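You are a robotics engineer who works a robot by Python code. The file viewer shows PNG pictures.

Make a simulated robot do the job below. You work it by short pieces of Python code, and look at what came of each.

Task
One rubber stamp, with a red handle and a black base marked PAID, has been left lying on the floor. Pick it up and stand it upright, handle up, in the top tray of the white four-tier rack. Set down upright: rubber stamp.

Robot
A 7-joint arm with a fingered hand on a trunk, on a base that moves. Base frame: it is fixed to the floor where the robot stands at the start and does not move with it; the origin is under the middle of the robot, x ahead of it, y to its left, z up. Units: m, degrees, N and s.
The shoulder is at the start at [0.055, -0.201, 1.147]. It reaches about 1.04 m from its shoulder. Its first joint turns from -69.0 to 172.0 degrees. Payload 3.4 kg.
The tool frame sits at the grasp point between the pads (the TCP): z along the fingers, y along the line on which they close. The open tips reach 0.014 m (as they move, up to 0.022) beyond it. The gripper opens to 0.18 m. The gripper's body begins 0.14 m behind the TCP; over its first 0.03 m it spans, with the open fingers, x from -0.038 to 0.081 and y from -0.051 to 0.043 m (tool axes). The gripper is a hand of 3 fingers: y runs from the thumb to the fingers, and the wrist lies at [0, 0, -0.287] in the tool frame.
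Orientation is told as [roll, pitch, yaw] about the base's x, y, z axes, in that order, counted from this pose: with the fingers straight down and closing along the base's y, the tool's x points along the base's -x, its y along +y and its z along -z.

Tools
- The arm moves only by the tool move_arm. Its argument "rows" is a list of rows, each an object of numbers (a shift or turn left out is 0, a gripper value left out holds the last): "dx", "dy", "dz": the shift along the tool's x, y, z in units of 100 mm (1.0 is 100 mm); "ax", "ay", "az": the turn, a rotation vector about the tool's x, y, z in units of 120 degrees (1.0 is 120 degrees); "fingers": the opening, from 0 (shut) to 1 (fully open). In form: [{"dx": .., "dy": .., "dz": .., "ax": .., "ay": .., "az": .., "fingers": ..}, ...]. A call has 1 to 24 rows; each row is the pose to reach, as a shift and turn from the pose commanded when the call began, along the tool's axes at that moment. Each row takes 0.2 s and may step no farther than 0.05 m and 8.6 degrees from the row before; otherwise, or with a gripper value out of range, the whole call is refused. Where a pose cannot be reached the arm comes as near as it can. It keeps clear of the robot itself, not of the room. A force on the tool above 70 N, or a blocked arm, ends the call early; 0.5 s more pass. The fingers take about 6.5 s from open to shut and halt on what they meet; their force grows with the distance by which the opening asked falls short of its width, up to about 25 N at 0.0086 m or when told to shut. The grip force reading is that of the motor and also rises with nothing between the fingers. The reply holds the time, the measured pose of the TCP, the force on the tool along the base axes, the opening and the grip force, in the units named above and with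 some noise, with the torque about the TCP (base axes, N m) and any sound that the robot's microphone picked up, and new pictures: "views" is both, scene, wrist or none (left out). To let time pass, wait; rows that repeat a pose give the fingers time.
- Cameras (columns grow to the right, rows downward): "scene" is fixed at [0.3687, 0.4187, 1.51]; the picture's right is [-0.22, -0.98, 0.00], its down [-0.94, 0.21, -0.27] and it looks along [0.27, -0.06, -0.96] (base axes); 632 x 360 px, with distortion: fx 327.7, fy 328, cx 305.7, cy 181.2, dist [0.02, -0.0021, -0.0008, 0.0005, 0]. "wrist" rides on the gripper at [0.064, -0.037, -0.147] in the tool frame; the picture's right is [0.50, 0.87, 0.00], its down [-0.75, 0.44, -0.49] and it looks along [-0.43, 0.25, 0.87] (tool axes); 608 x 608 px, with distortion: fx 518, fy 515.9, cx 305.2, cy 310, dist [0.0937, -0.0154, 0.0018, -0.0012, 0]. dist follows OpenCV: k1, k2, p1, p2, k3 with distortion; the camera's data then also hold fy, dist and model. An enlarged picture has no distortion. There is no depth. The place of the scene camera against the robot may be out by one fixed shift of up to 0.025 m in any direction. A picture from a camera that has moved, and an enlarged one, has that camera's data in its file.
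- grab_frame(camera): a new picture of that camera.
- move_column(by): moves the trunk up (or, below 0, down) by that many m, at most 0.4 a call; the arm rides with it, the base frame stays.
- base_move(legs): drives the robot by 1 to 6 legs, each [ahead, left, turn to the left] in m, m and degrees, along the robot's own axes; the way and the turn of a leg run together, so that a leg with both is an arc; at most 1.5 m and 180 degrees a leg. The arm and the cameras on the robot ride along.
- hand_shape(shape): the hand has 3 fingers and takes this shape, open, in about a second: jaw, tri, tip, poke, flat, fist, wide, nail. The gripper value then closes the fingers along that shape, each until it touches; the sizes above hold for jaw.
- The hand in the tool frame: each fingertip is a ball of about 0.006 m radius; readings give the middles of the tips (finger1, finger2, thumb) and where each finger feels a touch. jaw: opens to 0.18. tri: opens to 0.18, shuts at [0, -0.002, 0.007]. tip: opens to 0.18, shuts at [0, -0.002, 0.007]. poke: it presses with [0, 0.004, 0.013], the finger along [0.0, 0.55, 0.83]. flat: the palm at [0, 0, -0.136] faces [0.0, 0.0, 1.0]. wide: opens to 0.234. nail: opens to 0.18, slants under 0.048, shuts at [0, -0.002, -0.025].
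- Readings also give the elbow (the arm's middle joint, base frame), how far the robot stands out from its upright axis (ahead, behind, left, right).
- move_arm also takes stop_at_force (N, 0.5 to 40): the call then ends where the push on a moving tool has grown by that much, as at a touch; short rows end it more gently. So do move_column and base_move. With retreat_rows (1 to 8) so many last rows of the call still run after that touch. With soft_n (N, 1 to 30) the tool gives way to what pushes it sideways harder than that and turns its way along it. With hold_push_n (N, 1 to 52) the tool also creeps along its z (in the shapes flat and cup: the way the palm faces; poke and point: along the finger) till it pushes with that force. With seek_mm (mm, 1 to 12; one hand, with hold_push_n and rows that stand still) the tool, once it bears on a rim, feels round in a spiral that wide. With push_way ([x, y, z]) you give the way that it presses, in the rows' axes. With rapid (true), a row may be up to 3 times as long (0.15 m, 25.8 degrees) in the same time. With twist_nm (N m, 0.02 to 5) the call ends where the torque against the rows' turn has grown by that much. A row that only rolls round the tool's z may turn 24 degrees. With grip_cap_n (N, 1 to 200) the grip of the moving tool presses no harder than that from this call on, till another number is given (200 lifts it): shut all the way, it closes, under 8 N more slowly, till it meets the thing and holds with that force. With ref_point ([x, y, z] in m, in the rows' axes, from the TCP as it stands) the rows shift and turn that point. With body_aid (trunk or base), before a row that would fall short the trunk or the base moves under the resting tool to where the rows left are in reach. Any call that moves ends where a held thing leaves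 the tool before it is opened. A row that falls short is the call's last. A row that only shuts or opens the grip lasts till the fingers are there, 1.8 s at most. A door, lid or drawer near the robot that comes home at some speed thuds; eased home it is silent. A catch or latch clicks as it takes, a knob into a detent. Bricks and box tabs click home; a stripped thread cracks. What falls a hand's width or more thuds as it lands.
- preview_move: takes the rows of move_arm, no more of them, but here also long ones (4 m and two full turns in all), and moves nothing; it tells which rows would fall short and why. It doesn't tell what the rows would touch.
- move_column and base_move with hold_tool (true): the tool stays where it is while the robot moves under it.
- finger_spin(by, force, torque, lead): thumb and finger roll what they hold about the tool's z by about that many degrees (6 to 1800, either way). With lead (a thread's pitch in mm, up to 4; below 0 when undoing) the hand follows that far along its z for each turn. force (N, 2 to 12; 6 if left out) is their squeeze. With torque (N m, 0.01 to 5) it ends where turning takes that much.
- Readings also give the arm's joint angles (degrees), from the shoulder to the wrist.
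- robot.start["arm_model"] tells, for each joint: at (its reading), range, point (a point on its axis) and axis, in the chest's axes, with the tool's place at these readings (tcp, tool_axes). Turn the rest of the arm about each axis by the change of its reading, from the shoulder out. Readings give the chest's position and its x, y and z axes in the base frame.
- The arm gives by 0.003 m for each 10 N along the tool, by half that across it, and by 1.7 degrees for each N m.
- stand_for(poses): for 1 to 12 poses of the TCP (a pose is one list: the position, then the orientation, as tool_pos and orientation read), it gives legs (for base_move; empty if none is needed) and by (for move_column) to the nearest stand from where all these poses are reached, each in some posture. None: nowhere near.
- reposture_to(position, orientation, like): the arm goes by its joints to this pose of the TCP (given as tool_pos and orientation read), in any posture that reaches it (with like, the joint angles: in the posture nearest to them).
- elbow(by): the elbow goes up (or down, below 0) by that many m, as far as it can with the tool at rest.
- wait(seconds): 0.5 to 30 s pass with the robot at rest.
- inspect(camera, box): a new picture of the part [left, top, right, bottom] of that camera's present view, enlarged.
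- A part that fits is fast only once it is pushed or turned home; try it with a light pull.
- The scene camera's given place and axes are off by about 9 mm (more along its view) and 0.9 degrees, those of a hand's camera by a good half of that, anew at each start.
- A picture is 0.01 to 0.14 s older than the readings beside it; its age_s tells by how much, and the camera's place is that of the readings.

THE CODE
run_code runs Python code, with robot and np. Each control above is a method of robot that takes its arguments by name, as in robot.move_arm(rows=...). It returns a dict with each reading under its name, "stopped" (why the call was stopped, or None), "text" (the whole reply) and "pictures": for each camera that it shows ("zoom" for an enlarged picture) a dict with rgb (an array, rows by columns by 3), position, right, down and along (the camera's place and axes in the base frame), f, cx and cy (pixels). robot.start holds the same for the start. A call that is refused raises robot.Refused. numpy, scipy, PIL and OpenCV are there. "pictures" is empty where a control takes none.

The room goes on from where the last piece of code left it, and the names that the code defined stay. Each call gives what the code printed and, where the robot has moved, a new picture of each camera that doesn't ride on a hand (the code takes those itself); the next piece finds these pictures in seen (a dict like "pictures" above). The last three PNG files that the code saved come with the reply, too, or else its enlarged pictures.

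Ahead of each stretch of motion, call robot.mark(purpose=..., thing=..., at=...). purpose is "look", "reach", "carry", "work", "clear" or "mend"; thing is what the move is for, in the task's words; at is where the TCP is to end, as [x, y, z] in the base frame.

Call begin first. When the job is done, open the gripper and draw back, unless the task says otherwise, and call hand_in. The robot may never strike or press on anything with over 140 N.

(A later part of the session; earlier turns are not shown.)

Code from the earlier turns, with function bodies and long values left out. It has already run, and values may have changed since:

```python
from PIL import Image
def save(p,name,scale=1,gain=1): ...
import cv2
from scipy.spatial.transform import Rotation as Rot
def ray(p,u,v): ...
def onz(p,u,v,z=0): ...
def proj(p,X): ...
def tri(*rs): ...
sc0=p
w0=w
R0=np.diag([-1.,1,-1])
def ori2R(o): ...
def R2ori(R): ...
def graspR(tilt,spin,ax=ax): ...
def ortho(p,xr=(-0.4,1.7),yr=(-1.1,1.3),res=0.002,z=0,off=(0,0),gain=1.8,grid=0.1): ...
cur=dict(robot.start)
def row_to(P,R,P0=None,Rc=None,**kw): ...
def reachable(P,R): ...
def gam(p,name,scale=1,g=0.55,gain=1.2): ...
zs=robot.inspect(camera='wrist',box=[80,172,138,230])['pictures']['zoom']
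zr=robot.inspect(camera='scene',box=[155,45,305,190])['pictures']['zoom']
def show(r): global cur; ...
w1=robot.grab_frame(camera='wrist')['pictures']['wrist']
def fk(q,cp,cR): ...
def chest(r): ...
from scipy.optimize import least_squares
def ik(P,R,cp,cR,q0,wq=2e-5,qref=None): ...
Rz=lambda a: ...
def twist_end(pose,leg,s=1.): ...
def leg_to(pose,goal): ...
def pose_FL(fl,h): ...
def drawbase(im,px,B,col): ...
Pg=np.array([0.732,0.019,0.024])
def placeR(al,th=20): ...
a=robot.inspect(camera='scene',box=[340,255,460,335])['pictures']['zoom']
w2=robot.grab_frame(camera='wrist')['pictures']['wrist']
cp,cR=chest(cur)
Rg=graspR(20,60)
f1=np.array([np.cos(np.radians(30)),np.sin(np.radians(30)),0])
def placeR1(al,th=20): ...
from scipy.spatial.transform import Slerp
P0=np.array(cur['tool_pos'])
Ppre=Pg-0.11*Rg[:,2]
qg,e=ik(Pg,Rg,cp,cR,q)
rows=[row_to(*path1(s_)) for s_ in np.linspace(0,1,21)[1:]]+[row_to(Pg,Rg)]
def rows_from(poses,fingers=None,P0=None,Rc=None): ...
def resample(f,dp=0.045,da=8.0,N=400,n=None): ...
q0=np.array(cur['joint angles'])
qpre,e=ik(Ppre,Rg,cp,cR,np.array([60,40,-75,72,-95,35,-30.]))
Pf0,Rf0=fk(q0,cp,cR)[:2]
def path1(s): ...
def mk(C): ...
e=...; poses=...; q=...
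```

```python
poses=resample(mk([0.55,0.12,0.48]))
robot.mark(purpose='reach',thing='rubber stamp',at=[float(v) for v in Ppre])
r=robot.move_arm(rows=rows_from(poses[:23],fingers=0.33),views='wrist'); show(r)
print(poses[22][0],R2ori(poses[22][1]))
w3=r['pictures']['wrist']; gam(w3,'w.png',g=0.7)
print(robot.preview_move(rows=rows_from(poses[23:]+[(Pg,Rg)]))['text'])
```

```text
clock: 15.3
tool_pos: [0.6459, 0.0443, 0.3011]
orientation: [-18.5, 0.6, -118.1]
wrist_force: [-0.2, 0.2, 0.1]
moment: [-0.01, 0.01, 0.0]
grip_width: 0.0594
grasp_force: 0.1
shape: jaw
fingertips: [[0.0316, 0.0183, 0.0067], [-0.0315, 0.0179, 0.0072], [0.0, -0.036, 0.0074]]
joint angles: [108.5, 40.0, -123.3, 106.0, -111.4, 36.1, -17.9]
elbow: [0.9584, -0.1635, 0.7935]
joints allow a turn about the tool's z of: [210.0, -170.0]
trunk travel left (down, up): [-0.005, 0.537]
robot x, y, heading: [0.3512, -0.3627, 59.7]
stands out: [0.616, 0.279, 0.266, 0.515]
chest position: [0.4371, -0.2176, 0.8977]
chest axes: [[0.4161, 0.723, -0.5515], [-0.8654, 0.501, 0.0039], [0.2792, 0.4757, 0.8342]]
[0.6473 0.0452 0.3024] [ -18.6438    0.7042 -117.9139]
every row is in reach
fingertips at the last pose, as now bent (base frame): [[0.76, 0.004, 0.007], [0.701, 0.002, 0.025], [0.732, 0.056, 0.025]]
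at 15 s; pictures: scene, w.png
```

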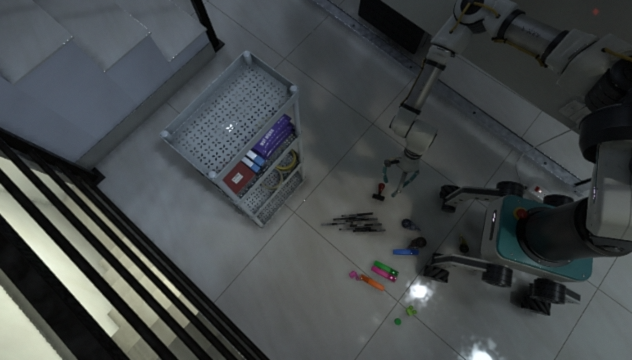

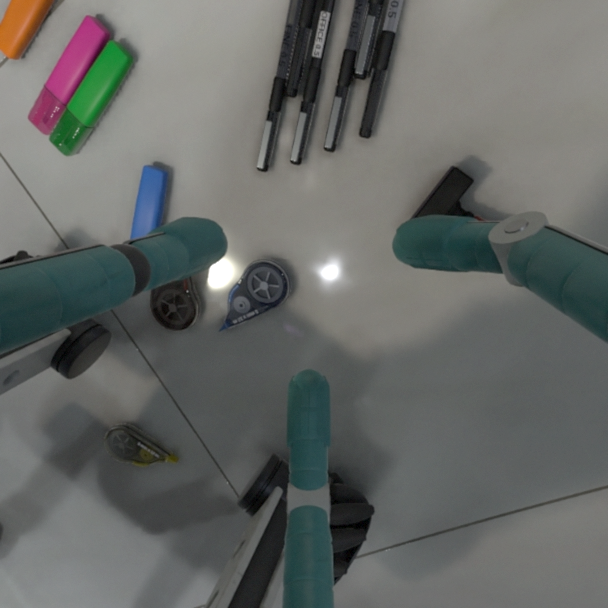

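```python
r3=cur
r=robot.move_arm(rows=rows_from(poses[23:],fingers=0.33)); show(r); r4=r
w4=robot.grab_frame(camera='wrist')['pictures']['wrist']; gam(w4,'w.png',g=0.7,scale=2)
print({k:v for k,v in w4.items() if k!='rgb'})
s4=robot.inspect(camera='scene',box=[350,120,450,215])['pictures']['zoom']; gam(s4,'a.png',scale=2,g=0.7)
```

```text
clock: 17.5
tool_pos: [0.7674, -0.0043, 0.1273]
orientation: [-10.5, -17.4, -178.4]
wrist_force: [-0.3, 1.2, -0.9]
moment: [0.0, 0.0, 0.02]
grip_width: 0.0594
grasp_force: 0.0
shape: jaw
fingertips: [[0.0316, 0.0183, 0.0067], [-0.0315, 0.0179, 0.0072], [0.0, -0.036, 0.0074]]
joint angles: [82.6, 45.0, -116.0, 72.6, -75.2, 20.8, -16.9]
elbow: [0.9404, -0.2464, 0.6918]
joints allow a turn about the tool's z of: [330.0, -150.0]
trunk travel left (down, up): [-0.005, 0.537]
robot x, y, heading: [0.3512, -0.3627, 59.7]
stands out: [0.609, 0.28, 0.266, 0.536]
chest position: [0.4374, -0.2186, 0.8981]
chest axes: [[0.4159, 0.7236, -0.5509], [-0.8654, 0.501, 0.0047], [0.2794, 0.4748, 0.8346]]
{'position': array([0.8725, 0.008 , 0.2528]), 'right': array([ 0.4535, -0.8397, -0.2988]), 'down': array([-0.5835, -0.5332,  0.6127]), 'along': array([-0.6737, -0.1035, -0.7317]), 'f': 518.0, 'cx': 305.2, 'cy': 310.0, 'fy': 515.9, 'dist': array([ 0.0937, -0.0154,  0.0018, -0.0012,  0.    ]), 'model': 'radial', 'age_s': 0.105}
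at 18 s; pictures: scene, w.png, a.png
```

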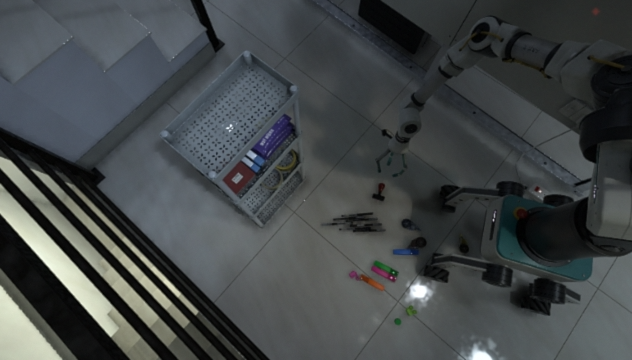

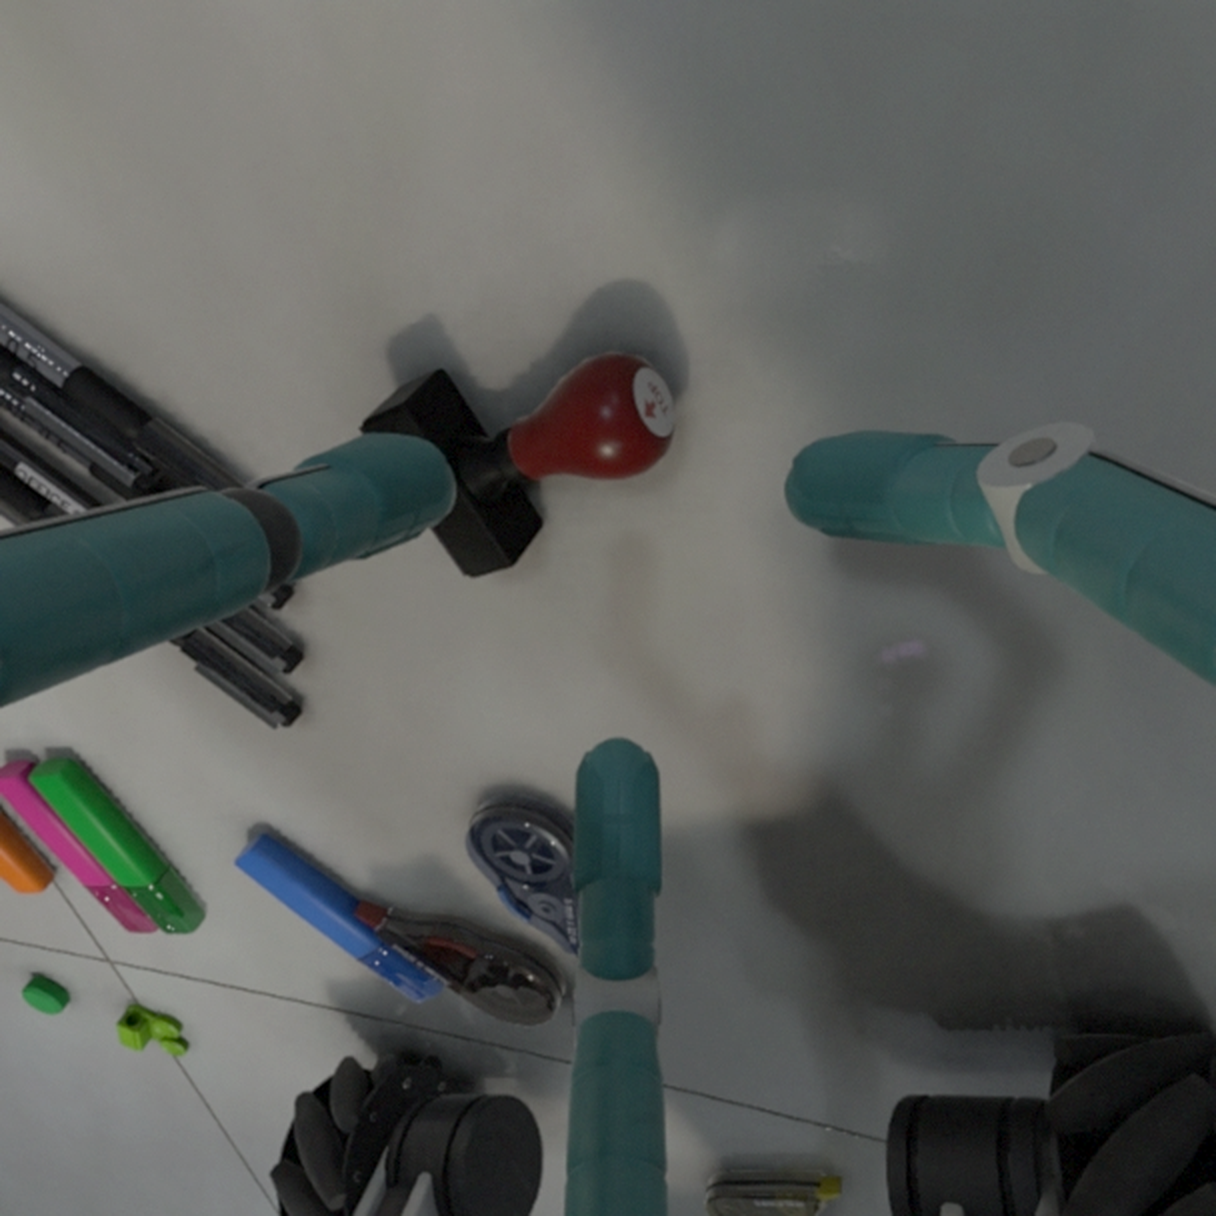

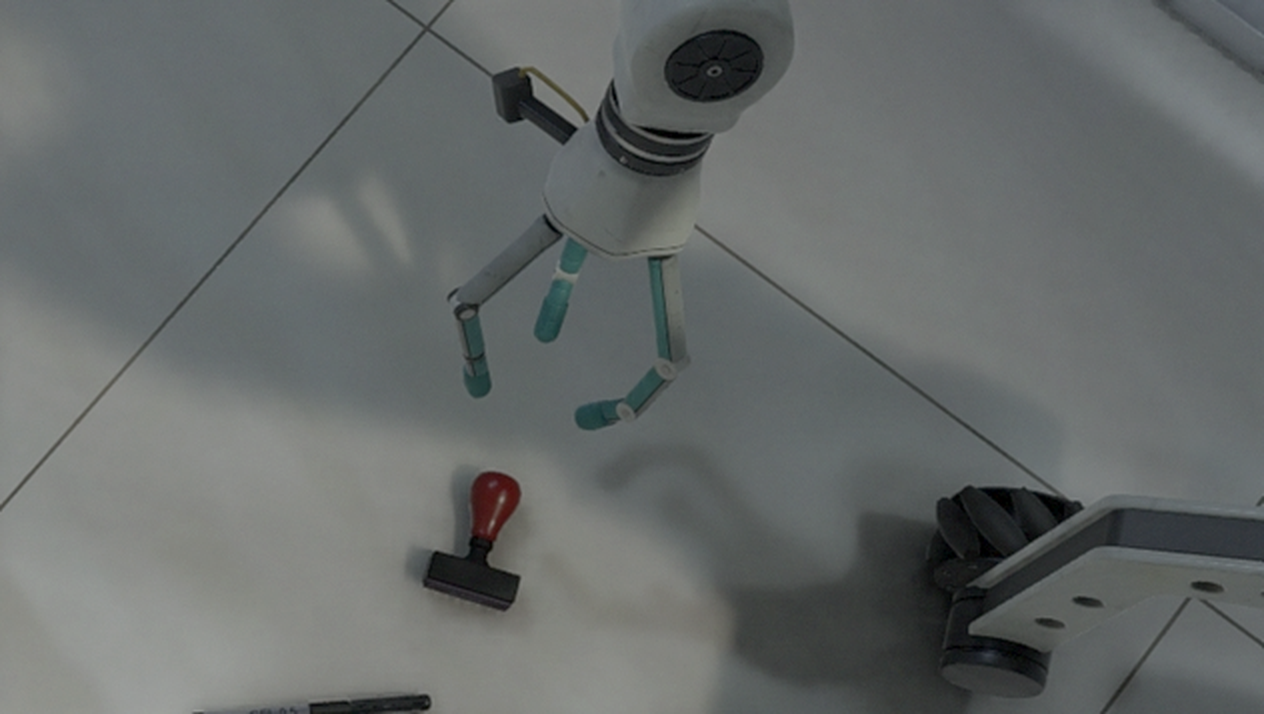

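```python
g=robot.grab_frame(camera='wrist'); print(g['text'])
# camera in tool frame from the start
Rs=ori2R(robot.start['orientation']); Ps=np.array(robot.start['tool_pos'])
camR=lambda p:np.stack([p['right'],p['down'],p['along']],1)
Ct=Rs.T@(w0['position']-Ps); CR=Rs.T@camR(w0); print(Ct,CR)
def toolpose(p):
    R=Rot.from_matrix(camR(p)@CR.T).as_matrix(); return p['position']-R@Ct,R
P4,R4=toolpose(w4); print(P4,R2ori(R4))
z4=robot.inspect(camera='wrist',box=[170,140,350,320])['pictures']['zoom']; gam(z4,'a.png',scale=2,g=0.5)
zf=robot.inspect(camera='wrist',box=[160,150,460,450])['pictures']['zoom']
im=cv2.resize(np.clip((zf['rgb']/255.)**0.6*280,0,255).astype(np.uint8),None,fx=2,fy=2,interpolation=cv2.INTER_CUBIC)
for t_ in cur['fingertips']:
    X=P4+R4@t_; uv=proj(zf,X)[0]; rad=0.006*zf['f']/((X-zf['position'])@zf['along'])
    cv2.circle(im,tuple(int(round(v*2+.5)) for v in uv),int(rad*2),(255,255,0),1); print(uv*2,rad*2)
Image.fromarray(im).save('b.png')
```

```text
taken
[ 0.0637 -0.0379 -0.1469] [[ 0.5007 -0.7527 -0.4275]
 [ 0.8656  0.4355  0.2471]
 [ 0.0001 -0.4938  0.8695]]
[ 0.7669 -0.0055  0.1273] [ -10.4218  -17.3311 -178.4938]
[1014.4054  293.1521] 78.45009283771797
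[595.5391 871.0029] 67.0816698348067
[194.6559 291.9683] 78.11121585280578
at 18 s; pictures: a.png, b.png
```

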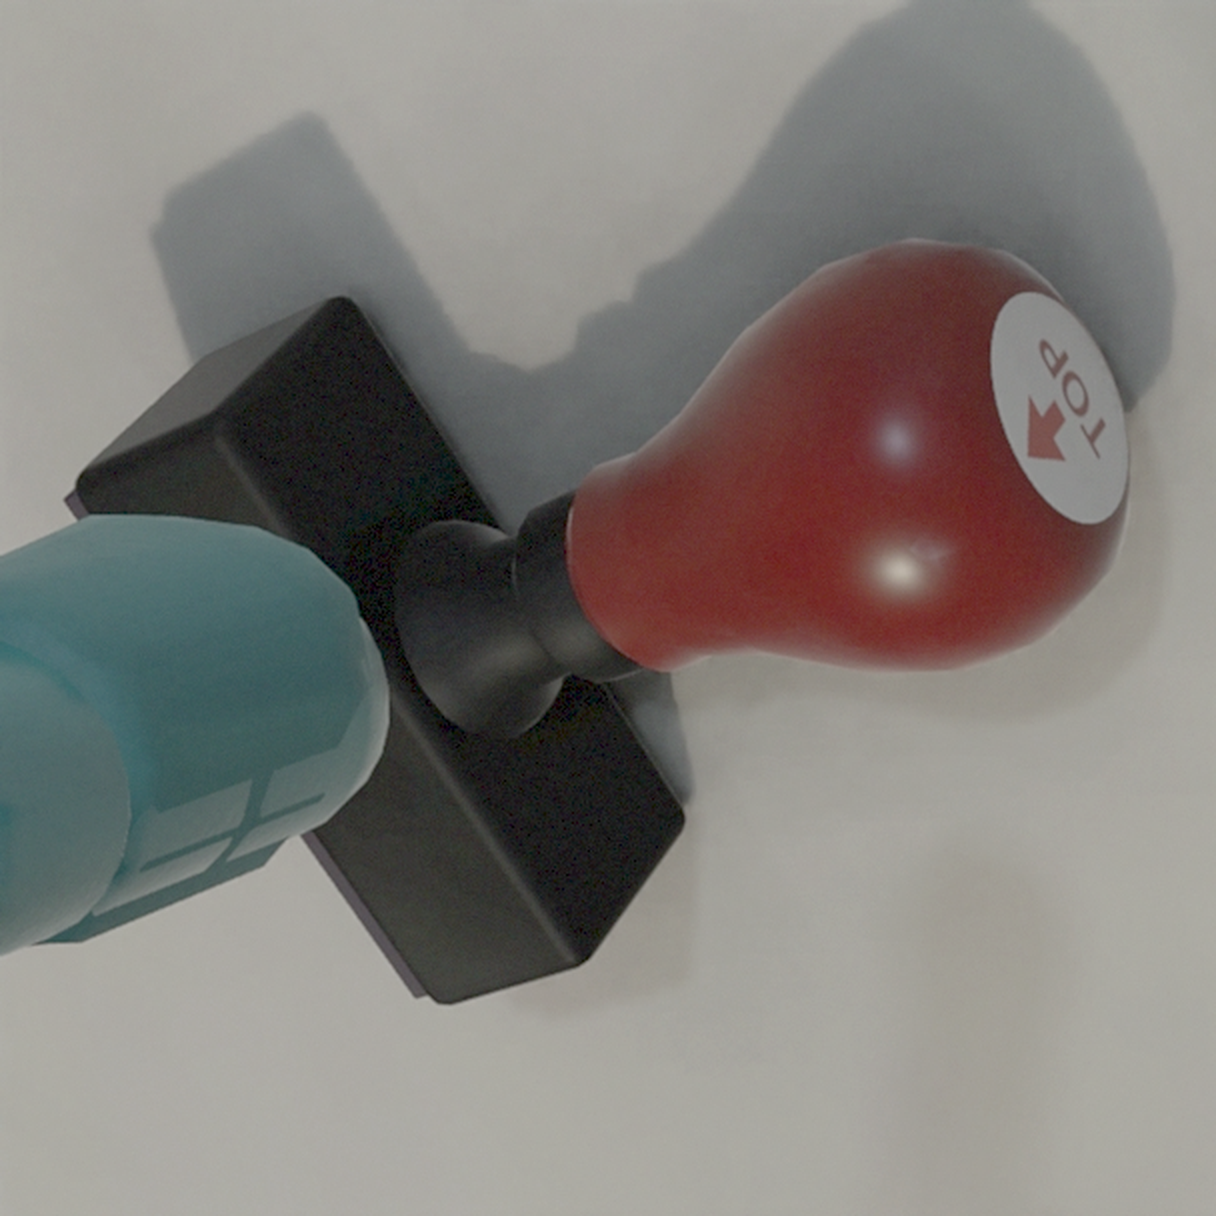

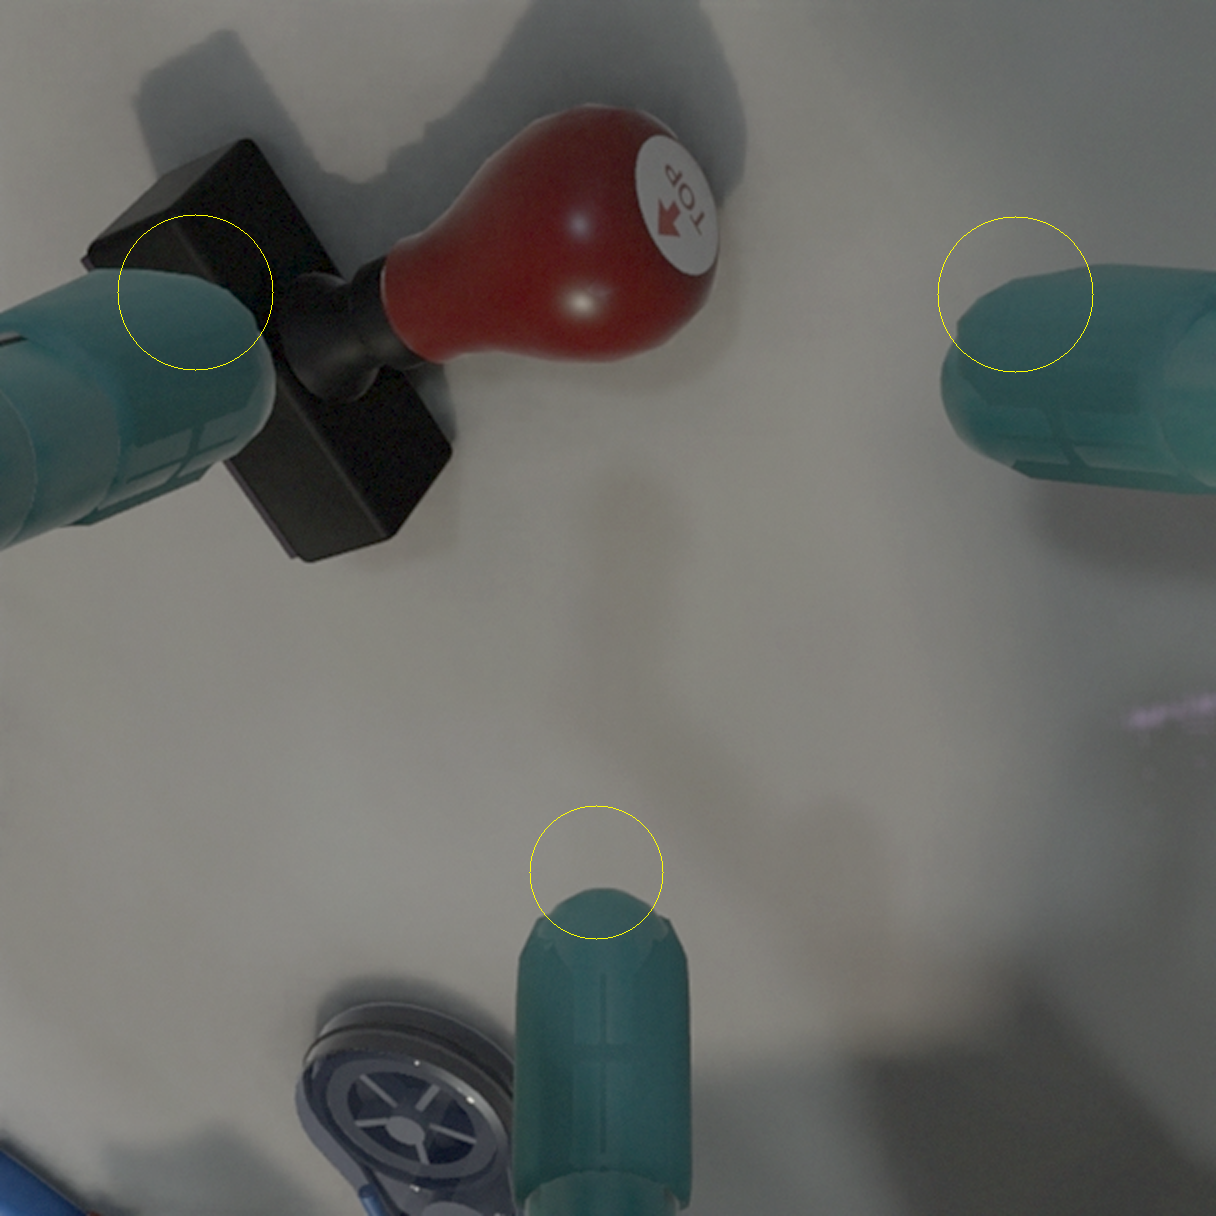

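```python
views=[w0,w1,w2,w3,w4]
xr=(0.05,0.85);yr=(-0.35,0.55);res=0.001
orth=[cv2.cvtColor(ortho(v,xr=xr,yr=yr,res=res,z=0.008,grid=0,gain=1.5)[0],cv2.COLOR_RGB2GRAY) for v in views]
# patch matching around floor features, reference w2
ref=2
pts_=cv2.goodFeaturesToTrack(cv2.GaussianBlur(orth[ref],(0,0),1.5),80,0.01,14)[:,0]
tracks=[]
for (c,r_) in pts_.astype(int):
    h=13
    if min(c,r_)<45 or c>orth[0].shape[1]-45 or r_>orth[0].shape[0]-45: continue
    T=orth[ref][r_-h:r_+h+1,c-h:c+h+1]
    if T.min()==0: continue
    tr={}
    for i,o in enumerate(orth):
        S=o[r_-h-25:r_+h+26,c-h-25:c+h+26]
        M=cv2.matchTemplate(cv2.GaussianBlur(S,(0,0),1),cv2.GaussianBlur(T,(0,0),1),cv2.TM_CCOEFF_NORMED)
        _,mx,_,(u,v)=cv2.minMaxLoc(M)
        if mx>0.88 and 0<u<50 and 0<v<50:
            du=0.5*(M[v,u-1]-M[v,u+1])/(M[v,u-1]-2*M[v,u]+M[v,u+1]); dv=0.5*(M[v-1,u]-M[v+1,u])/(M[v-1,u]-2*M[v,u]+M[v+1,u])
            X=np.array([xr[1]-(r_+v+dv-25)*res,yr[1]-(c+u+du-25)*res,0.008])
            tr[i]=proj(views[i],X)[0]
    if len(tr)>=3: tracks.append((tr,0.008,0.005))
print(len(tracks),[sum(i in t[0] for t in tracks) for i in range(5)])
tracks+=[({0:(278.75,285.75),1:(272,343),2:(71,337)},0,0.0003),({2:(327,149),4:(58.5,482)},0,0.0003)]
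def corr(p,x,od=None):
    q=dict(p); R=camR(p); pos=p['position']+R@x[:3]; R=R@Rot.from_rotvec(x[3:6]).as_matrix()
    if od is not None: A=Rz(np.degrees(od[2])); pos=A@pos+[od[0],od[1],0]; R=A@R
    q.update(position=pos,right=R[:,0],down=R[:,1],along=R[:,2]); return q
tipuv=(np.array([[1019,383],[603,955],[197,379]])-0.5)/2
tipX=P4+np.array(cur['fingertips'])@R4.T
X0=np.array([onz(views[2],*t[0][2],t[1]) for t in tracks])
def resid(x,wt=1):
    vs=[corr(v,x,x[6:9] if i<2 else None) for i,v in enumerate(views)]
    X=x[9:].reshape(-1,3); out=[]
    for i,v in enumerate(vs):
        idx=[k for k,t in enumerate(tracks) if i in t[0]]
        out.append(((proj(v,X[idx])-np.array([tracks[k][0][i] for k in idx]))/(1 if i<3 else 1.5)).ravel())
    out.append(np.array([(X[k,2]-t[1])/t[2] for k,t in enumerate(tracks)]))
    out.append(wt*(proj(corr(zf,x),tipX)-tipuv).ravel()/2)
    out+= [x[:3]/0.005,x[3:6]/0.009,x[6:9]/[0.002,0.002,0.003]]
    return np.concatenate(out)
for wt in (0,1):
    s_=least_squares(resid,np.r_[0,-0.006*wt,np.zeros(7),X0.ravel()],loss='soft_l1',args=(wt,),x_scale=0.003,max_nfev=60)
    xc=s_.x[:6]; print(wt,s_.x[:3],np.degrees(s_.x[3:6]),s_.x[6:9],np.median(np.abs(s_.fun)),(proj(corr(zf,xc),tipX)-tipuv).ravel())
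    z4c=corr(z4,xc); zsc=corr(zs,xc,s_.x[6:9])
    print(' ball',onz(z4c,915/2,455/2,0.015),tri(ray(z4c,915/2,455/2),ray(zsc,238/1.5,595/1.5)))
    print(' label',onz(z4c,1059/2,408/2,0.016))
    print(' corner a',tri(ray(z4c,580/2,960/2),ray(zsc,373/1.5,272/1.5)),' b',tri(ray(z4c,218/2,420/2),ray(zsc,628/1.5,611/1.5)))
    print(' corner d',tri(ray(z4c,442/2,1001/2),ray(zsc,474/1.5,210/1.5)),' c',tri(ray(z4c,81/2,482/2),ray(zsc,729/1.5,552/1.5)))
    print(' floor corners',onz(z4c,343/2,299/2,0.0015),onz(z4c,683/2,820/2,0.0015))
```

```text
30 [29, 29, 30, 7, 4]
0 [ 0.0031 -0.0042  0.0095] [ 0.4744 -0.6858  0.1576] [ 0.0042  0.0034 -0.0011] 0.20879893475009226 [  2.1305 -18.5164  -8.5594  -2.1278 -21.6053 -15.2642]
 ball [0.7215 0.0106 0.015 ] (array([0.724 , 0.0105, 0.0189]), [0.00010647275944163441, 0.00010647275944160694])
 label [0.7324 0.0034 0.016 ]
 corner a (array([0.6686, 0.0126, 0.0255]), [0.0003869614195903184, 0.000386961419590303])  b (array([0.6964, 0.0582, 0.0253]), [0.0006459199530818755, 0.0006459199530818851])
 corner d (array([0.6545, 0.0211, 0.024 ]), [0.0005428604836225601, 0.0005428604836225294])  c (array([0.6823, 0.0668, 0.0238]), [0.0008581243851911895, 0.0008581243851911263])
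 floor corners [0.695  0.0576 0.0015] [0.6673 0.0114 0.0015]
1 [ 0.0006 -0.0062  0.0027] [ 0.2758 -0.2982 -0.2475] [ 0.0028  0.0033 -0.0006] 0.2680373243625809 [ 3.8328 -0.4066 -1.8809  0.2561 -1.6331 -0.6917]
 ball [0.7231 0.0128 0.015 ] (array([0.7258, 0.0134, 0.019 ]), [0.0006467823336571308, 0.0006467823336571404])
 label [0.7343 0.0056 0.016 ]
 corner a (array([0.6699, 0.0151, 0.0262]), [0.0012017328217162635, 0.0012017328217162528])  b (array([0.6974, 0.0614, 0.0259]), [0.0011118309259366384, 0.0011118309259365233])
 corner d (array([0.6556, 0.0235, 0.0249]), [0.0013255508881910526, 0.0013255508881910476])  c (array([0.6831, 0.07  , 0.0244]), [0.0013054242327669079, 0.0013054242327668838])
 floor corners [0.6958 0.0604 0.0015] [0.6681 0.0131 0.0015]
at 18 s; pictures: none, as the robot has not moved
```

```python
od=s_.x[6:9]
def redmask(p):
    a=cv2.GaussianBlur(p['rgb'],(0,0),1.2).astype(float)
    m=((a[...,0]>1.35*a[...,1]+3)&(a[...,0]>1.35*a[...,2]+3)).astype(np.uint8)
    m=cv2.morphologyEx(m,cv2.MORPH_OPEN,np.ones((3,3)))
    cs=cv2.findContours(m,cv2.RETR_EXTERNAL,cv2.CHAIN_APPROX_NONE)[0]
    return max(cs,key=cv2.contourArea)[:,0].astype(float)
def hull_profile(p,cont,c,a,ss):
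    rr=np.array([ray(p,*k)[1] for k in cont[::2]]); o=p['position']
    n=np.cross(a,c-o); n/=np.linalg.norm(n); out=[]
    for s in ss:
        q=c+a*s; X=o+rr*(((q-o)@a)/(rr@a))[:,None]-q
        d=np.linalg.norm(X,axis=1); sd=X@n
        out.append((d[sd>0].min(),d[sd<0].min()))
    return np.array(out)
az=-30.4; el=4.5
axs=Rz(az)@np.array([np.cos(np.radians(el)),0,np.sin(np.radians(el))])
top=onz(z4c,1059/2,408/2,0.017); print(top)
ss=-np.arange(2,44,2)/1000
pr=hull_profile(z4c,redmask(z4),top,axs,ss)
c2=onz(zsc,238/1.5,595/1.5,0.016)+0.0145*axs
pr2=hull_profile(zsc,redmask(zs),c2,axs,ss)
print(np.c_[ss,pr,pr.mean(1),pr2,pr2.mean(1)]*1000)
print('block top face',(np.array([0.682,0.0368,0.0015])-top)@axs)
print('rubber',(onz(z4c,415/2,997/2,0.0205)-top)@axs,(onz(z4c,65/2,500/2,0.0205)-top)@axs)
```

```text
[0.7349 0.0056 0.017 ]
[[ -2.       5.5088   5.4782   5.4935   9.2092   8.9906   9.0999]
 [ -4.       2.279    2.1833   2.2312  11.7719  11.4268  11.5994]
 [ -6.       1.0786   0.9651   1.0218  13.3284  12.9098  13.1191]
 [ -8.       4.2993   4.2183   4.2588  14.4478  13.993   14.2204]
 [-10.       7.5718   7.5056   7.5387  14.9738  14.5268  14.7503]
 [-12.      10.8566  10.796   10.8263  15.318   14.8284  15.0732]
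 [-14.      14.1451  14.0872  14.1161  15.4584  15.1505  15.3044]
 [-16.      14.8339  15.4442  15.1391  15.0627  14.7502  14.9065]
 [-18.      14.2617  14.9362  14.599   14.6847  14.3602  14.5224]
 [-20.      13.6017  14.3941  13.9979  14.3214  13.9816  14.1515]
 [-22.      12.8483  13.6253  13.2368  13.4939  13.4086  13.4512]
 [-24.      12.055   12.8502  12.4526  12.7728  12.5319  12.6524]
 [-26.      11.103   12.0047  11.5539  12.1259  11.7269  11.9264]
 [-28.      10.4206  11.1694  10.795   11.234   10.8473  11.0406]
 [-30.       9.7671  10.3918  10.0794  10.536   10.0698  10.3029]
 [-32.       9.0021   9.651    9.3266  10.0072   9.2811   9.6442]
 [-34.       8.5081   9.1009   8.8045   9.3115   8.7896   9.0506]
 [-36.       8.17     8.7173   8.4437   8.7752   8.2337   8.5044]
 [-38.       7.949    8.3067   8.1278   8.4753   7.7528   8.1141]
 [-40.       7.6739   8.1744   7.9241   4.6612   4.5499   4.6056]
 [-42.       7.6257   8.3671   7.9964   0.4094   0.4112   0.4103]]
block top face -0.06240985360115811
rubber -0.08277611786398192 -0.08242627482050063
at 18 s; pictures: none, as the robot has not moved
```

```python
w0c=corr(w0,xc,od); w2c=corr(w2,xc); w4c=corr(w4,xc)
obs=[(s4,(547/2,329/2),tipX[0]),(s4,(587/2,417/2),tipX[1]),(s4,(478/2,386/2),tipX[2]),
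     (s4,(496/2,494/2),top-0.014*axs),
     (sc0,(372.3,123.3),onz(w0c,29.75,310.25)),(sc0,(293.8,211.8),onz(w0c,278.75,285.75)),(sc0,(284.3,58.3),onz(w0c,103.25,486.25)),
     (a,(614/2,416/2),onz(w2c,327,149))]
def rs_(x):
    return np.concatenate([(proj(corr(p,x),X)[0]-uv)/p['f']/0.001 for p,uv,X in obs]+[x[:3]/0.02,x[3:]/0.02])
s2=least_squares(rs_,np.zeros(6),x_scale=0.01); xs_=s2.x; print(xs_,s2.fun.round(1))
s4c=corr(s4,xs_)
def onplane(p,u,v,q,n):
    o,r=ray(p,u,v); return o+r*((q-o)@n)/(r@n)
def fing(p,u,v,azi,off=0):
    d=Rz(azi)@[1,0,0]; n=R4@Rz(azi)@[0,1,0]; n*=np.sign(n@(p['position']-P4))
    X=R4.T@(onplane(p,u,v,P4+off*n,n)-P4); return round(X@d,4),round(X[2],4)
print('f1 distal joint',fing(w4c,517,226,30,0.007))
print('f2 distal',fing(s4c,626/2,411/2,150,0.007),'knuckle',fing(s4c,666/2,370/2,150,0.008),'root',fing(s4c,668/2,260/2,150,0.007))
print('thumb knuckle',fing(s4c,467/2,312/2,-90,0.008))
zrc=corr(zr,xs_)
fl=onz(w0c,686/2,610/2,0.03); fr=onz(w0c,443/2,636/2,0.03); print('front feet',fl,fr,np.linalg.norm(fl-fr))
print('tier3 rim right corner',tri(ray(zrc,985/2,425/2),ray(w0c,336/2,983/2)))
print('tier2 rim right corner',tri(ray(zrc,995/2,558/2),ray(w0c,397/2,777/2)))
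for z in (0.76,0.78,0.8,0.82,0.84):
    c=[onz(zrc,u/2,v/2,z) for u,v in[(548,668),(977,212),(716,22),(281,442)]]
    print(z,[k[:2] for k in c],np.linalg.norm(c[0]-c[1]).round(3),np.linalg.norm(c[2]-c[1]).round(3))
    t_=onz(zrc,309/2,439/2,z); o,r_=ray(zrc,339/2,466/2); k=((t_-o)[:2]@r_[:2])/(r_[:2]@r_[:2]); 
    t2=onz(zrc,714/2,45/2,z); o,r2=ray(zrc,724/2,86/2); k2=((t2-o)[:2]@r2[:2])/(r2[:2]@r2[:2]); print('   post foot z',(o+k*r_)[2],(o+k2*r2)[2])
```

```text
[-0.0037 -0.0139 -0.0034  0.0143 -0.0242  0.0031] [-0.   0.6 -0.7 -1.2  1.4 -0.7 -0.3  1.1 -0.5 -0.2 -0.2  0.8  0.5 -0.2
 -0.2 -0.2 -0.2 -0.7 -0.2  0.7 -1.2  0.2]
f1 distal joint (np.float64(0.0594), np.float64(-0.0254))
f2 distal (np.float64(0.0588), np.float64(-0.0249)) knuckle (np.float64(0.0684), np.float64(-0.0736)) root (np.float64(0.0412), np.float64(-0.1418))
thumb knuckle (np.float64(0.0717), np.float64(-0.0768))
front feet [0.6507 0.5947 0.03  ] [0.8279 0.3616 0.03  ] 0.2927578350692366
tier3 rim right corner (array([0.8345, 0.3585, 0.548 ]), [0.002589852759467002, 0.0025898527594670835])
tier2 rim right corner (array([0.838 , 0.3582, 0.2944]), [0.0017280718742041729, 0.0017280718742042052])
0.76 [array([0.6583, 0.6067]), array([0.8585, 0.3476]), array([1.0098, 0.4632]), array([0.81  , 0.7247])] 0.327 0.19
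   post foot z 0.7245320841755628 0.7246114315003109
0.78 [array([0.651 , 0.6018]), array([0.8459, 0.3495]), array([0.9932, 0.462 ]), array([0.7987, 0.7166])] 0.319 0.185
   post foot z 0.7454690963603062 0.7455463474409311
0.8 [array([0.6437, 0.5968]), array([0.8333, 0.3514]), array([0.9766, 0.4609]), array([0.7874, 0.7086])] 0.31 0.18
   post foot z 0.7664061085450499 0.766481263381551
0.82 [array([0.6364, 0.5919]), array([0.8207, 0.3533]), array([0.96  , 0.4597]), array([0.7761, 0.7005])] 0.301 0.175
   post foot z 0.7873431207297931 0.7874161793221711
0.84 [array([0.6291, 0.5869]), array([0.8081, 0.3552]), array([0.9434, 0.4586]), array([0.7648, 0.6924])] 0.293 0.17
   post foot z 0.8082801329145365 0.808351095262791
at 18 s; pictures: none, as the robot has not moved
```

```python
axh=Rz(-30.4)@np.array([1.,0,0])
Rg=graspR(14,60,ax=axh); Cg=top-0.014*axs; Cg[2]=0.0165
Pg=Cg-0.007*Rg[:,2]; Pn=Pg-0.04*Rg[:,2]; print(Cg,Pg,Pn)
def lin(Pa,Ra,Pb,Rb):
    sl=Slerp([0,1],Rot.from_matrix([Ra,Rb]))
    return lambda s:(Pa+(Pb-Pa)*s,sl(min(max(s,0),1)).as_matrix())
f=lin(P4,R4,Pn,Rg)
robot.mark(purpose='reach',thing='rubber stamp',at=[float(v) for v in Pg])
r=robot.move_arm(rows=rows_from([f(s) for s in (0.25,0.55,0.8,0.95,1)],fingers=0.26,P0=P4,Rc=R4)); show(r)
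z5=robot.inspect(camera='wrist',box=[110,130,430,450])['pictures']['zoom']; gam(z5,'a.png',scale=2,g=0.5)
P5,R5=toolpose(z5); print(P5,R2ori(R5),R2ori(Rg))
```

```text
[0.7228 0.0127 0.0165] [0.7243 0.0118 0.0233] [0.7327 0.0069 0.0621]
clock: 19.2
tool_pos: [0.7333, 0.0123, 0.0641]
orientation: [-7.2, -12.0, -179.3]
wrist_force: [0.1, 0.2, 0.2]
moment: [0.03, 0.03, -0.01]
grip_width: 0.0466
grasp_force: 0.0
shape: jaw
fingertips: [[0.0264, 0.0151, 0.0078], [-0.0259, 0.0148, 0.0067], [0.0005, -0.0288, 0.0078]]
joint angles: [82.1, 31.3, -123.1, 61.4, -84.0, 18.5, -0.3]
elbow: [0.8923, -0.181, 0.6509]
joints allow a turn about the tool's z of: [190.0, -170.0]
trunk travel left (down, up): [-0.005, 0.537]
robot x, y, heading: [0.3513, -0.3627, 59.7]
stands out: [0.608, 0.279, 0.266, 0.464]
chest position: [0.4371, -0.2182, 0.8981]
chest axes: [[0.4161, 0.7234, -0.551], [-0.8655, 0.5009, 0.0041], [0.279, 0.4752, 0.8345]]
[0.7329 0.0106 0.0628] [  -7.2151  -11.9967 -179.415 ] [  -7.1061  -12.0937 -179.6463]
at 19 s; pictures: scene, a.png
```

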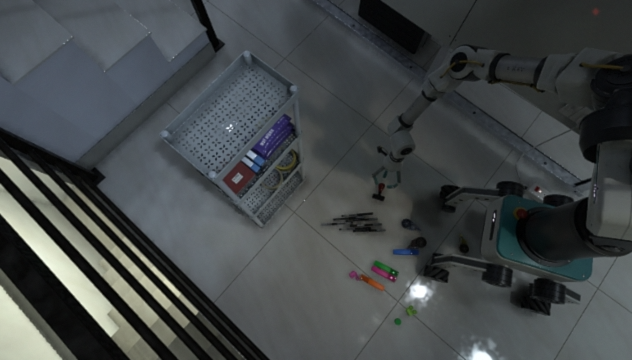

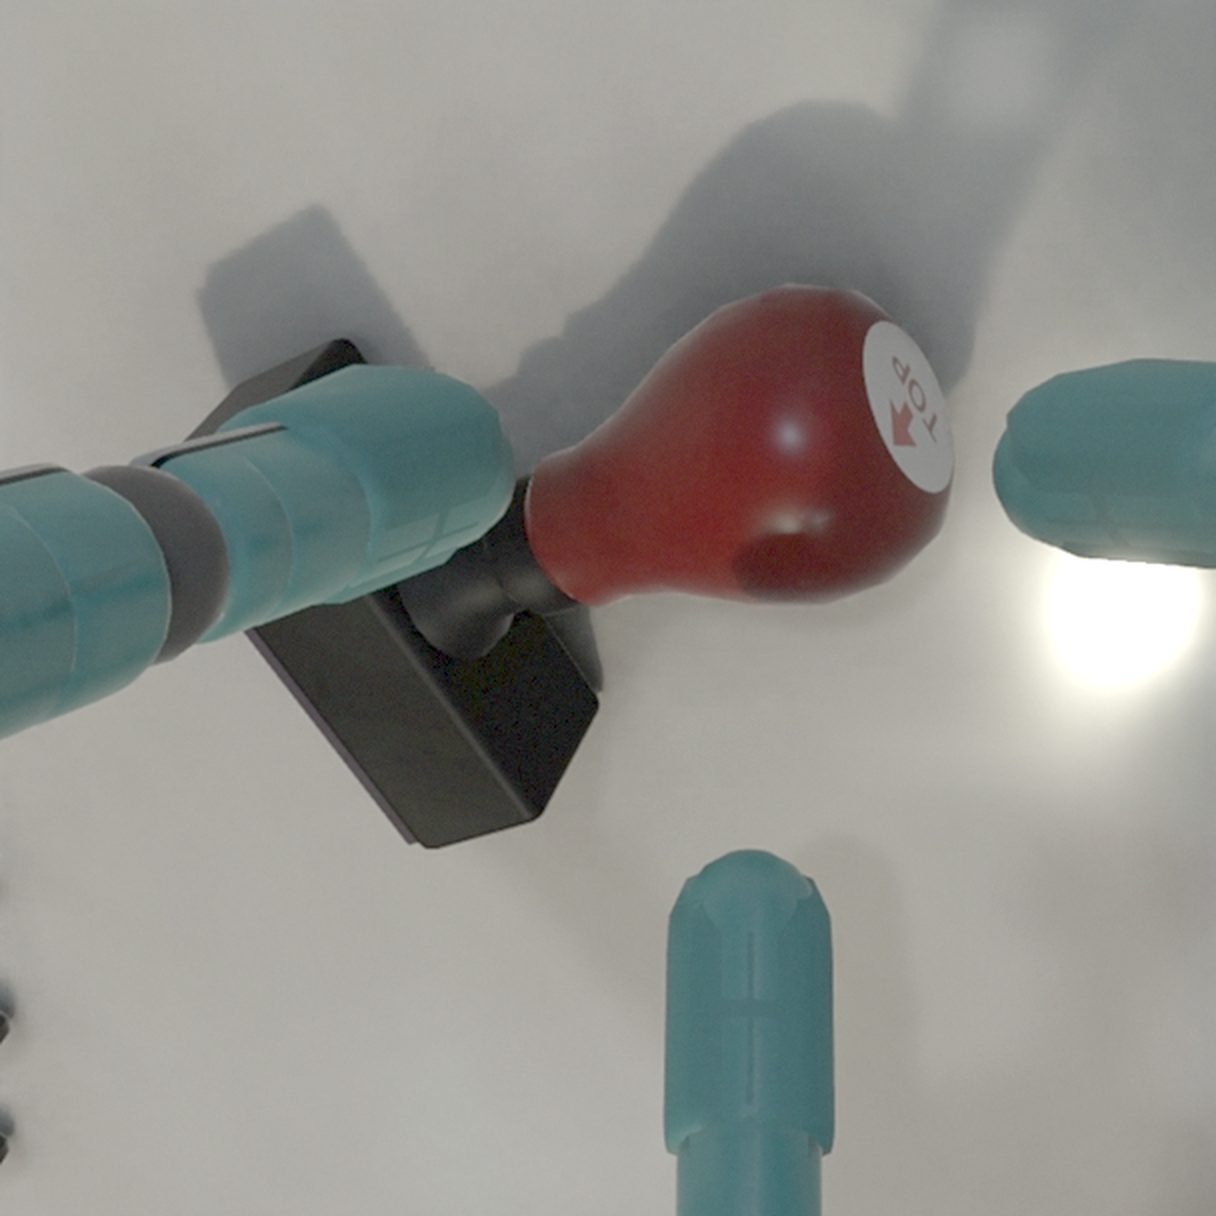

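```python
def label_c(p):
    a=cv2.GaussianBlur(p['rgb'],(0,0),1).astype(float)
    m=((a[...,0]>1.35*a[...,1]+3)&(a[...,0]>1.35*a[...,2]+3)).astype(np.uint8)
    n,lab,st,cen=cv2.connectedComponentsWithStats(m); k=1+np.argmax(st[1:,4]); return cen[k],st[k,4]
print(label_c(z5),onz(corr(z5,xc),908/2,406/2,0.017))
for i in range(3):
    z6=robot.inspect(camera='wrist',box=[110,130,430,450])['pictures']['zoom']
    P6,R6=toolpose(z6); d=label_c(z6)[0]-label_c(z5)[0]; z6c=corr(z6,xc)
    print(P6,R2ori(R6),d,onz(z6c,908/2+d[0],406/2+d[1],0.017))
print('top',top)
print(tri(ray(z4c,1059/2,408/2),ray(z6c,908/2+d[0],406/2+d[1])))
for (u,v),(u2,v2) in (((343,299),(344,341)),((683,820),(597,708)),((580,960),(535,816))):
    print(tri(ray(z4c,u/2,v/2),ray(z6c,u2/2+d[0],v2/2+d[1])),onz(z6c,u2/2+d[0],v2/2+d[1],0.0015))
s6=robot.inspect(camera='scene',box=[355,148,415,208])['pictures']['zoom']; s6c=corr(s6,xs_)
def overlay(p,Xs,name,rad=0.006,sc=2,g=0.6):
    im=cv2.resize(np.clip((p['rgb']/255.)**g*290,0,255).astype(np.uint8),None,fx=sc,fy=sc,interpolation=cv2.INTER_CUBIC)
    for X in Xs:
        uv=proj(p,X)[0]; rr=rad*p['f']/((X-p['position'])@p['along'])
        cv2.circle(im,tuple(int(round(v*sc+.5)) for v in uv),max(2,int(rr*sc)),(255,255,0),1)
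    Image.fromarray(im).save(name)
tips=P6+np.array(cur['fingertips'])@R6.T; tipsg=Pg+np.array(cur['fingertips'])@Rg.T
overlay(s6c,list(tips)+list(tipsg),'b.png'); overlay(z6c,list(tips)+list(tipsg),'a.png')
```

```text
(array([367.2311, 235.0609]), np.int32(20835)) [0.7366 0.006  0.017 ]
[0.7329 0.0106 0.0628] [  -7.2151  -11.9967 -179.415 ] [0.0247 0.0231] [0.7366 0.0059 0.017 ]
[0.7329 0.0106 0.0628] [  -7.2151  -11.9967 -179.415 ] [-0.0039  0.0213] [0.7365 0.0059 0.017 ]
[0.7329 0.0106 0.0628] [  -7.2151  -11.9967 -179.415 ] [ 0.0036 -0.0363] [0.7366 0.006  0.017 ]
top [0.7349 0.0056 0.017 ]
(array([0.7373, 0.006 , 0.0197]), [0.0007124994762647203, 0.0007124994762646802])
(array([0.7032, 0.0587, 0.0107]), [0.0006362981293179002, 0.0006362981293179208]) [0.6975 0.0603 0.0015]
(array([0.67  , 0.0131, 0.0029]), [0.0005328700341770182, 0.0005328700341771612]) [0.6694 0.0129 0.0015]
(array([0.6652, 0.0139, 0.0205]), [0.0007067529302662738, 0.0007067529302663658]) [0.648  0.0117 0.0015]
at 19 s; pictures: b.png, a.png
```

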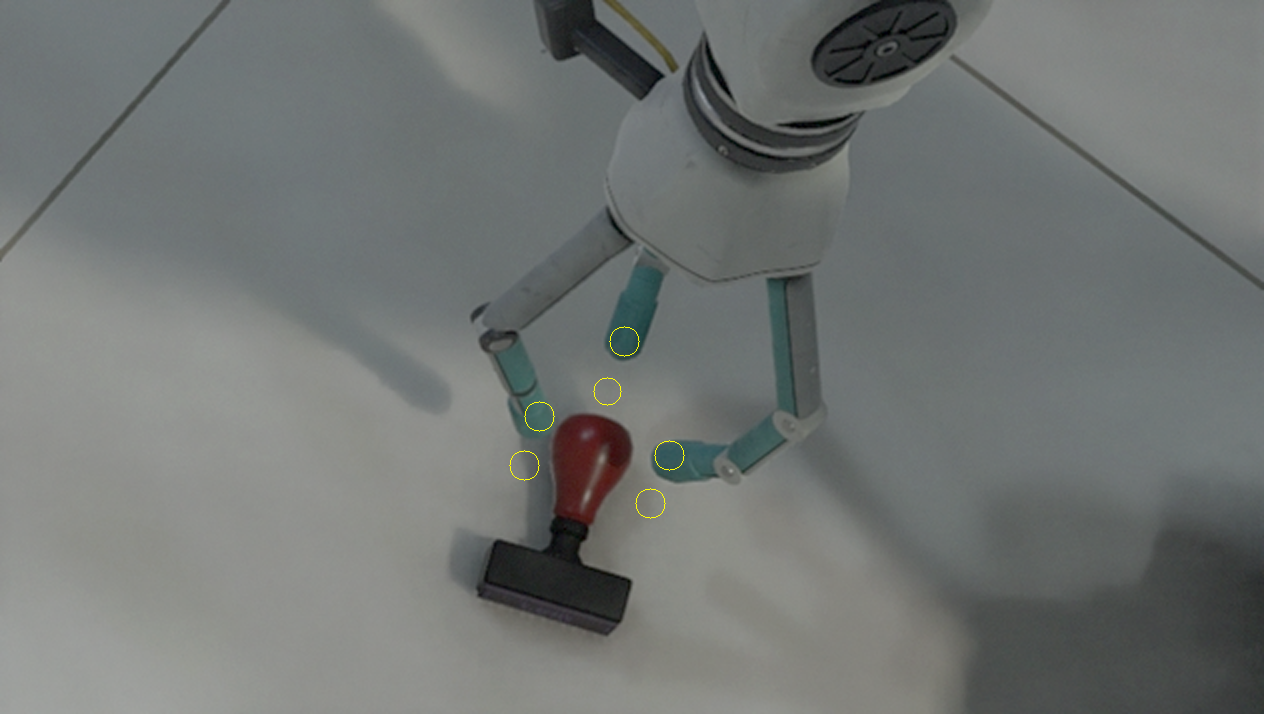

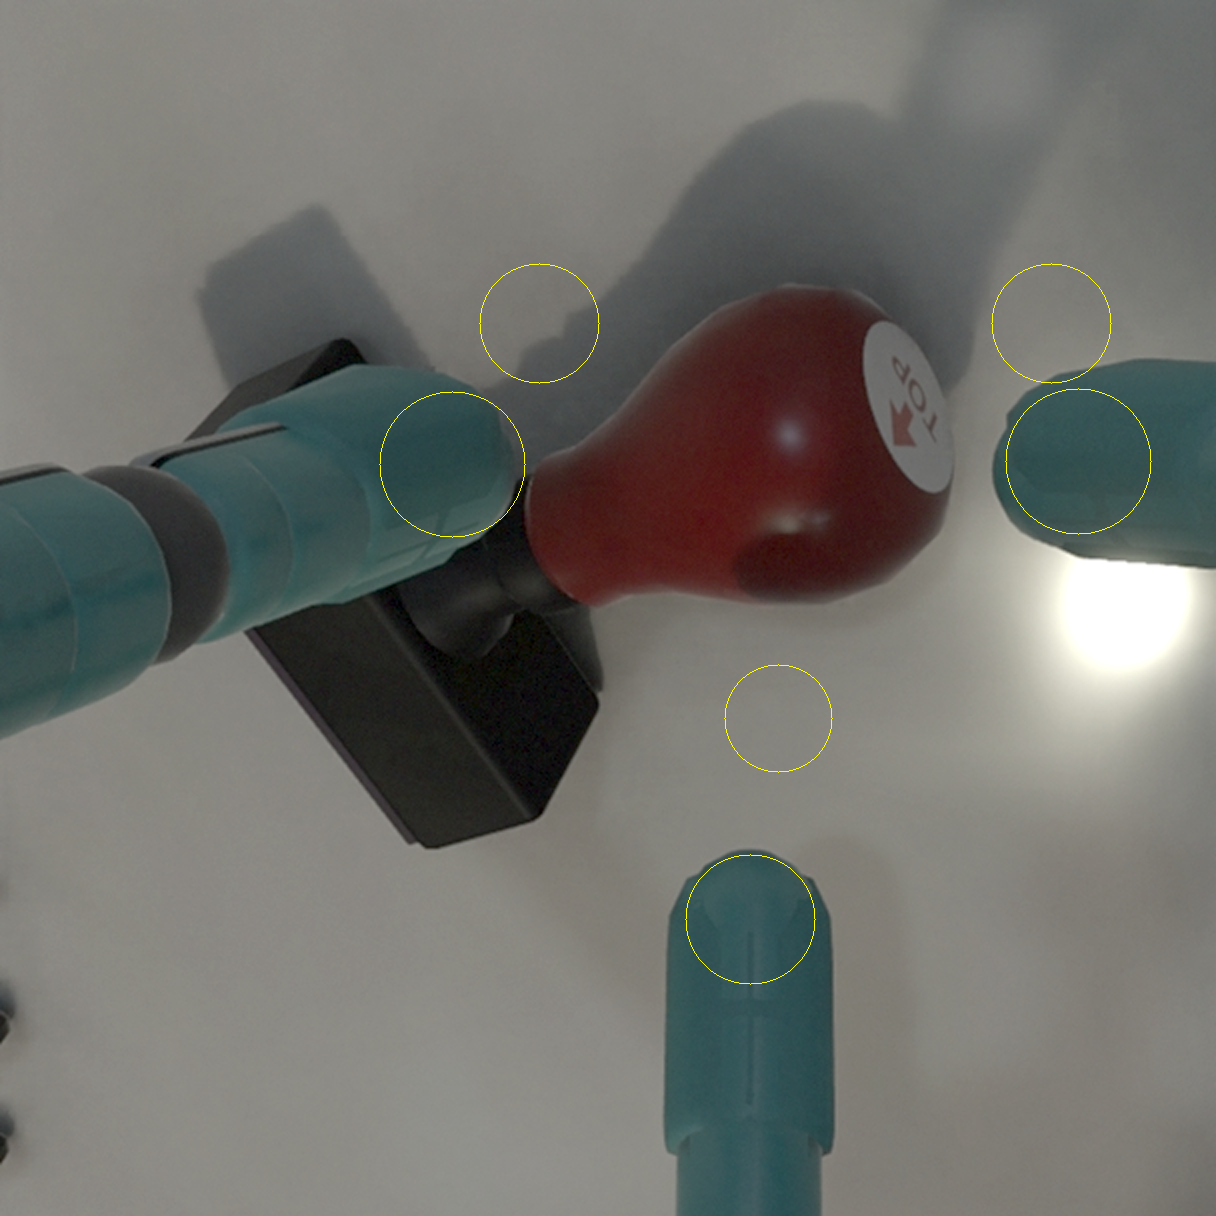

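```python
top=np.array([0.7366,0.006,0.017]); Cg=top-0.014*axs; Cg[2]=0.016
Pg=Cg-0.0074*Rg[:,2]
f=lin(P6,R6,Pg,Rg)
r=robot.move_arm(rows=rows_from([f(s) for s in (0.2,0.4,0.6,0.75,0.87,0.95,1)],P0=P6,Rc=R6),stop_at_force=4); show(r)
def look(box=[110,130,430,450]):
    z=robot.inspect(camera='wrist',box=box)['pictures']['zoom']; P,R=toolpose(z); return corr(z,xc),P,R
z7c,P7,R7=look(); print(P7,Pg,R2ori(R7))
s7c=corr(robot.inspect(camera='scene',box=[355,148,415,208])['pictures']['zoom'],xs_)
tips=P7+np.array(cur['fingertips'])@R7.T; print(tips)
overlay(s7c,list(tips),'b.png'); overlay(z7c,list(tips)+[tips.mean(0)],'a.png')
```

```text
clock: 21.5
tool_pos: [0.7258, 0.014, 0.0243]
orientation: [-7.1, -12.4, -179.8]
wrist_force: [-0.8, 0.7, 0.6]
moment: [-0.04, -0.02, -0.03]
grip_width: 0.0466
grasp_force: 0.1
shape: jaw
fingertips: [[0.0264, 0.0151, 0.0078], [-0.0259, 0.0148, 0.0067], [0.0005, -0.0288, 0.0078]]
joint angles: [74.2, 27.5, -116.5, 50.6, -76.8, 19.2, -12.6]
elbow: [0.8562, -0.1896, 0.6136]
joints allow a turn about the tool's z of: [220.0, -160.0]
trunk travel left (down, up): [-0.005, 0.537]
robot x, y, heading: [0.3512, -0.3627, 59.7]
stands out: [0.603, 0.279, 0.266, 0.436]
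chest position: [0.4369, -0.2182, 0.8981]
chest axes: [[0.4163, 0.7233, -0.5509], [-0.8654, 0.501, 0.0039], [0.2788, 0.4752, 0.8345]]
[0.725  0.0114 0.0234] [0.7261 0.0122 0.0232] [  -7.1523  -12.2444 -179.7901]
[[ 0.7488 -0.0025  0.0084]
 [ 0.6979 -0.0025  0.0206]
 [ 0.7245  0.041   0.0192]]
at 21 s; pictures: scene, b.png, a.png
```

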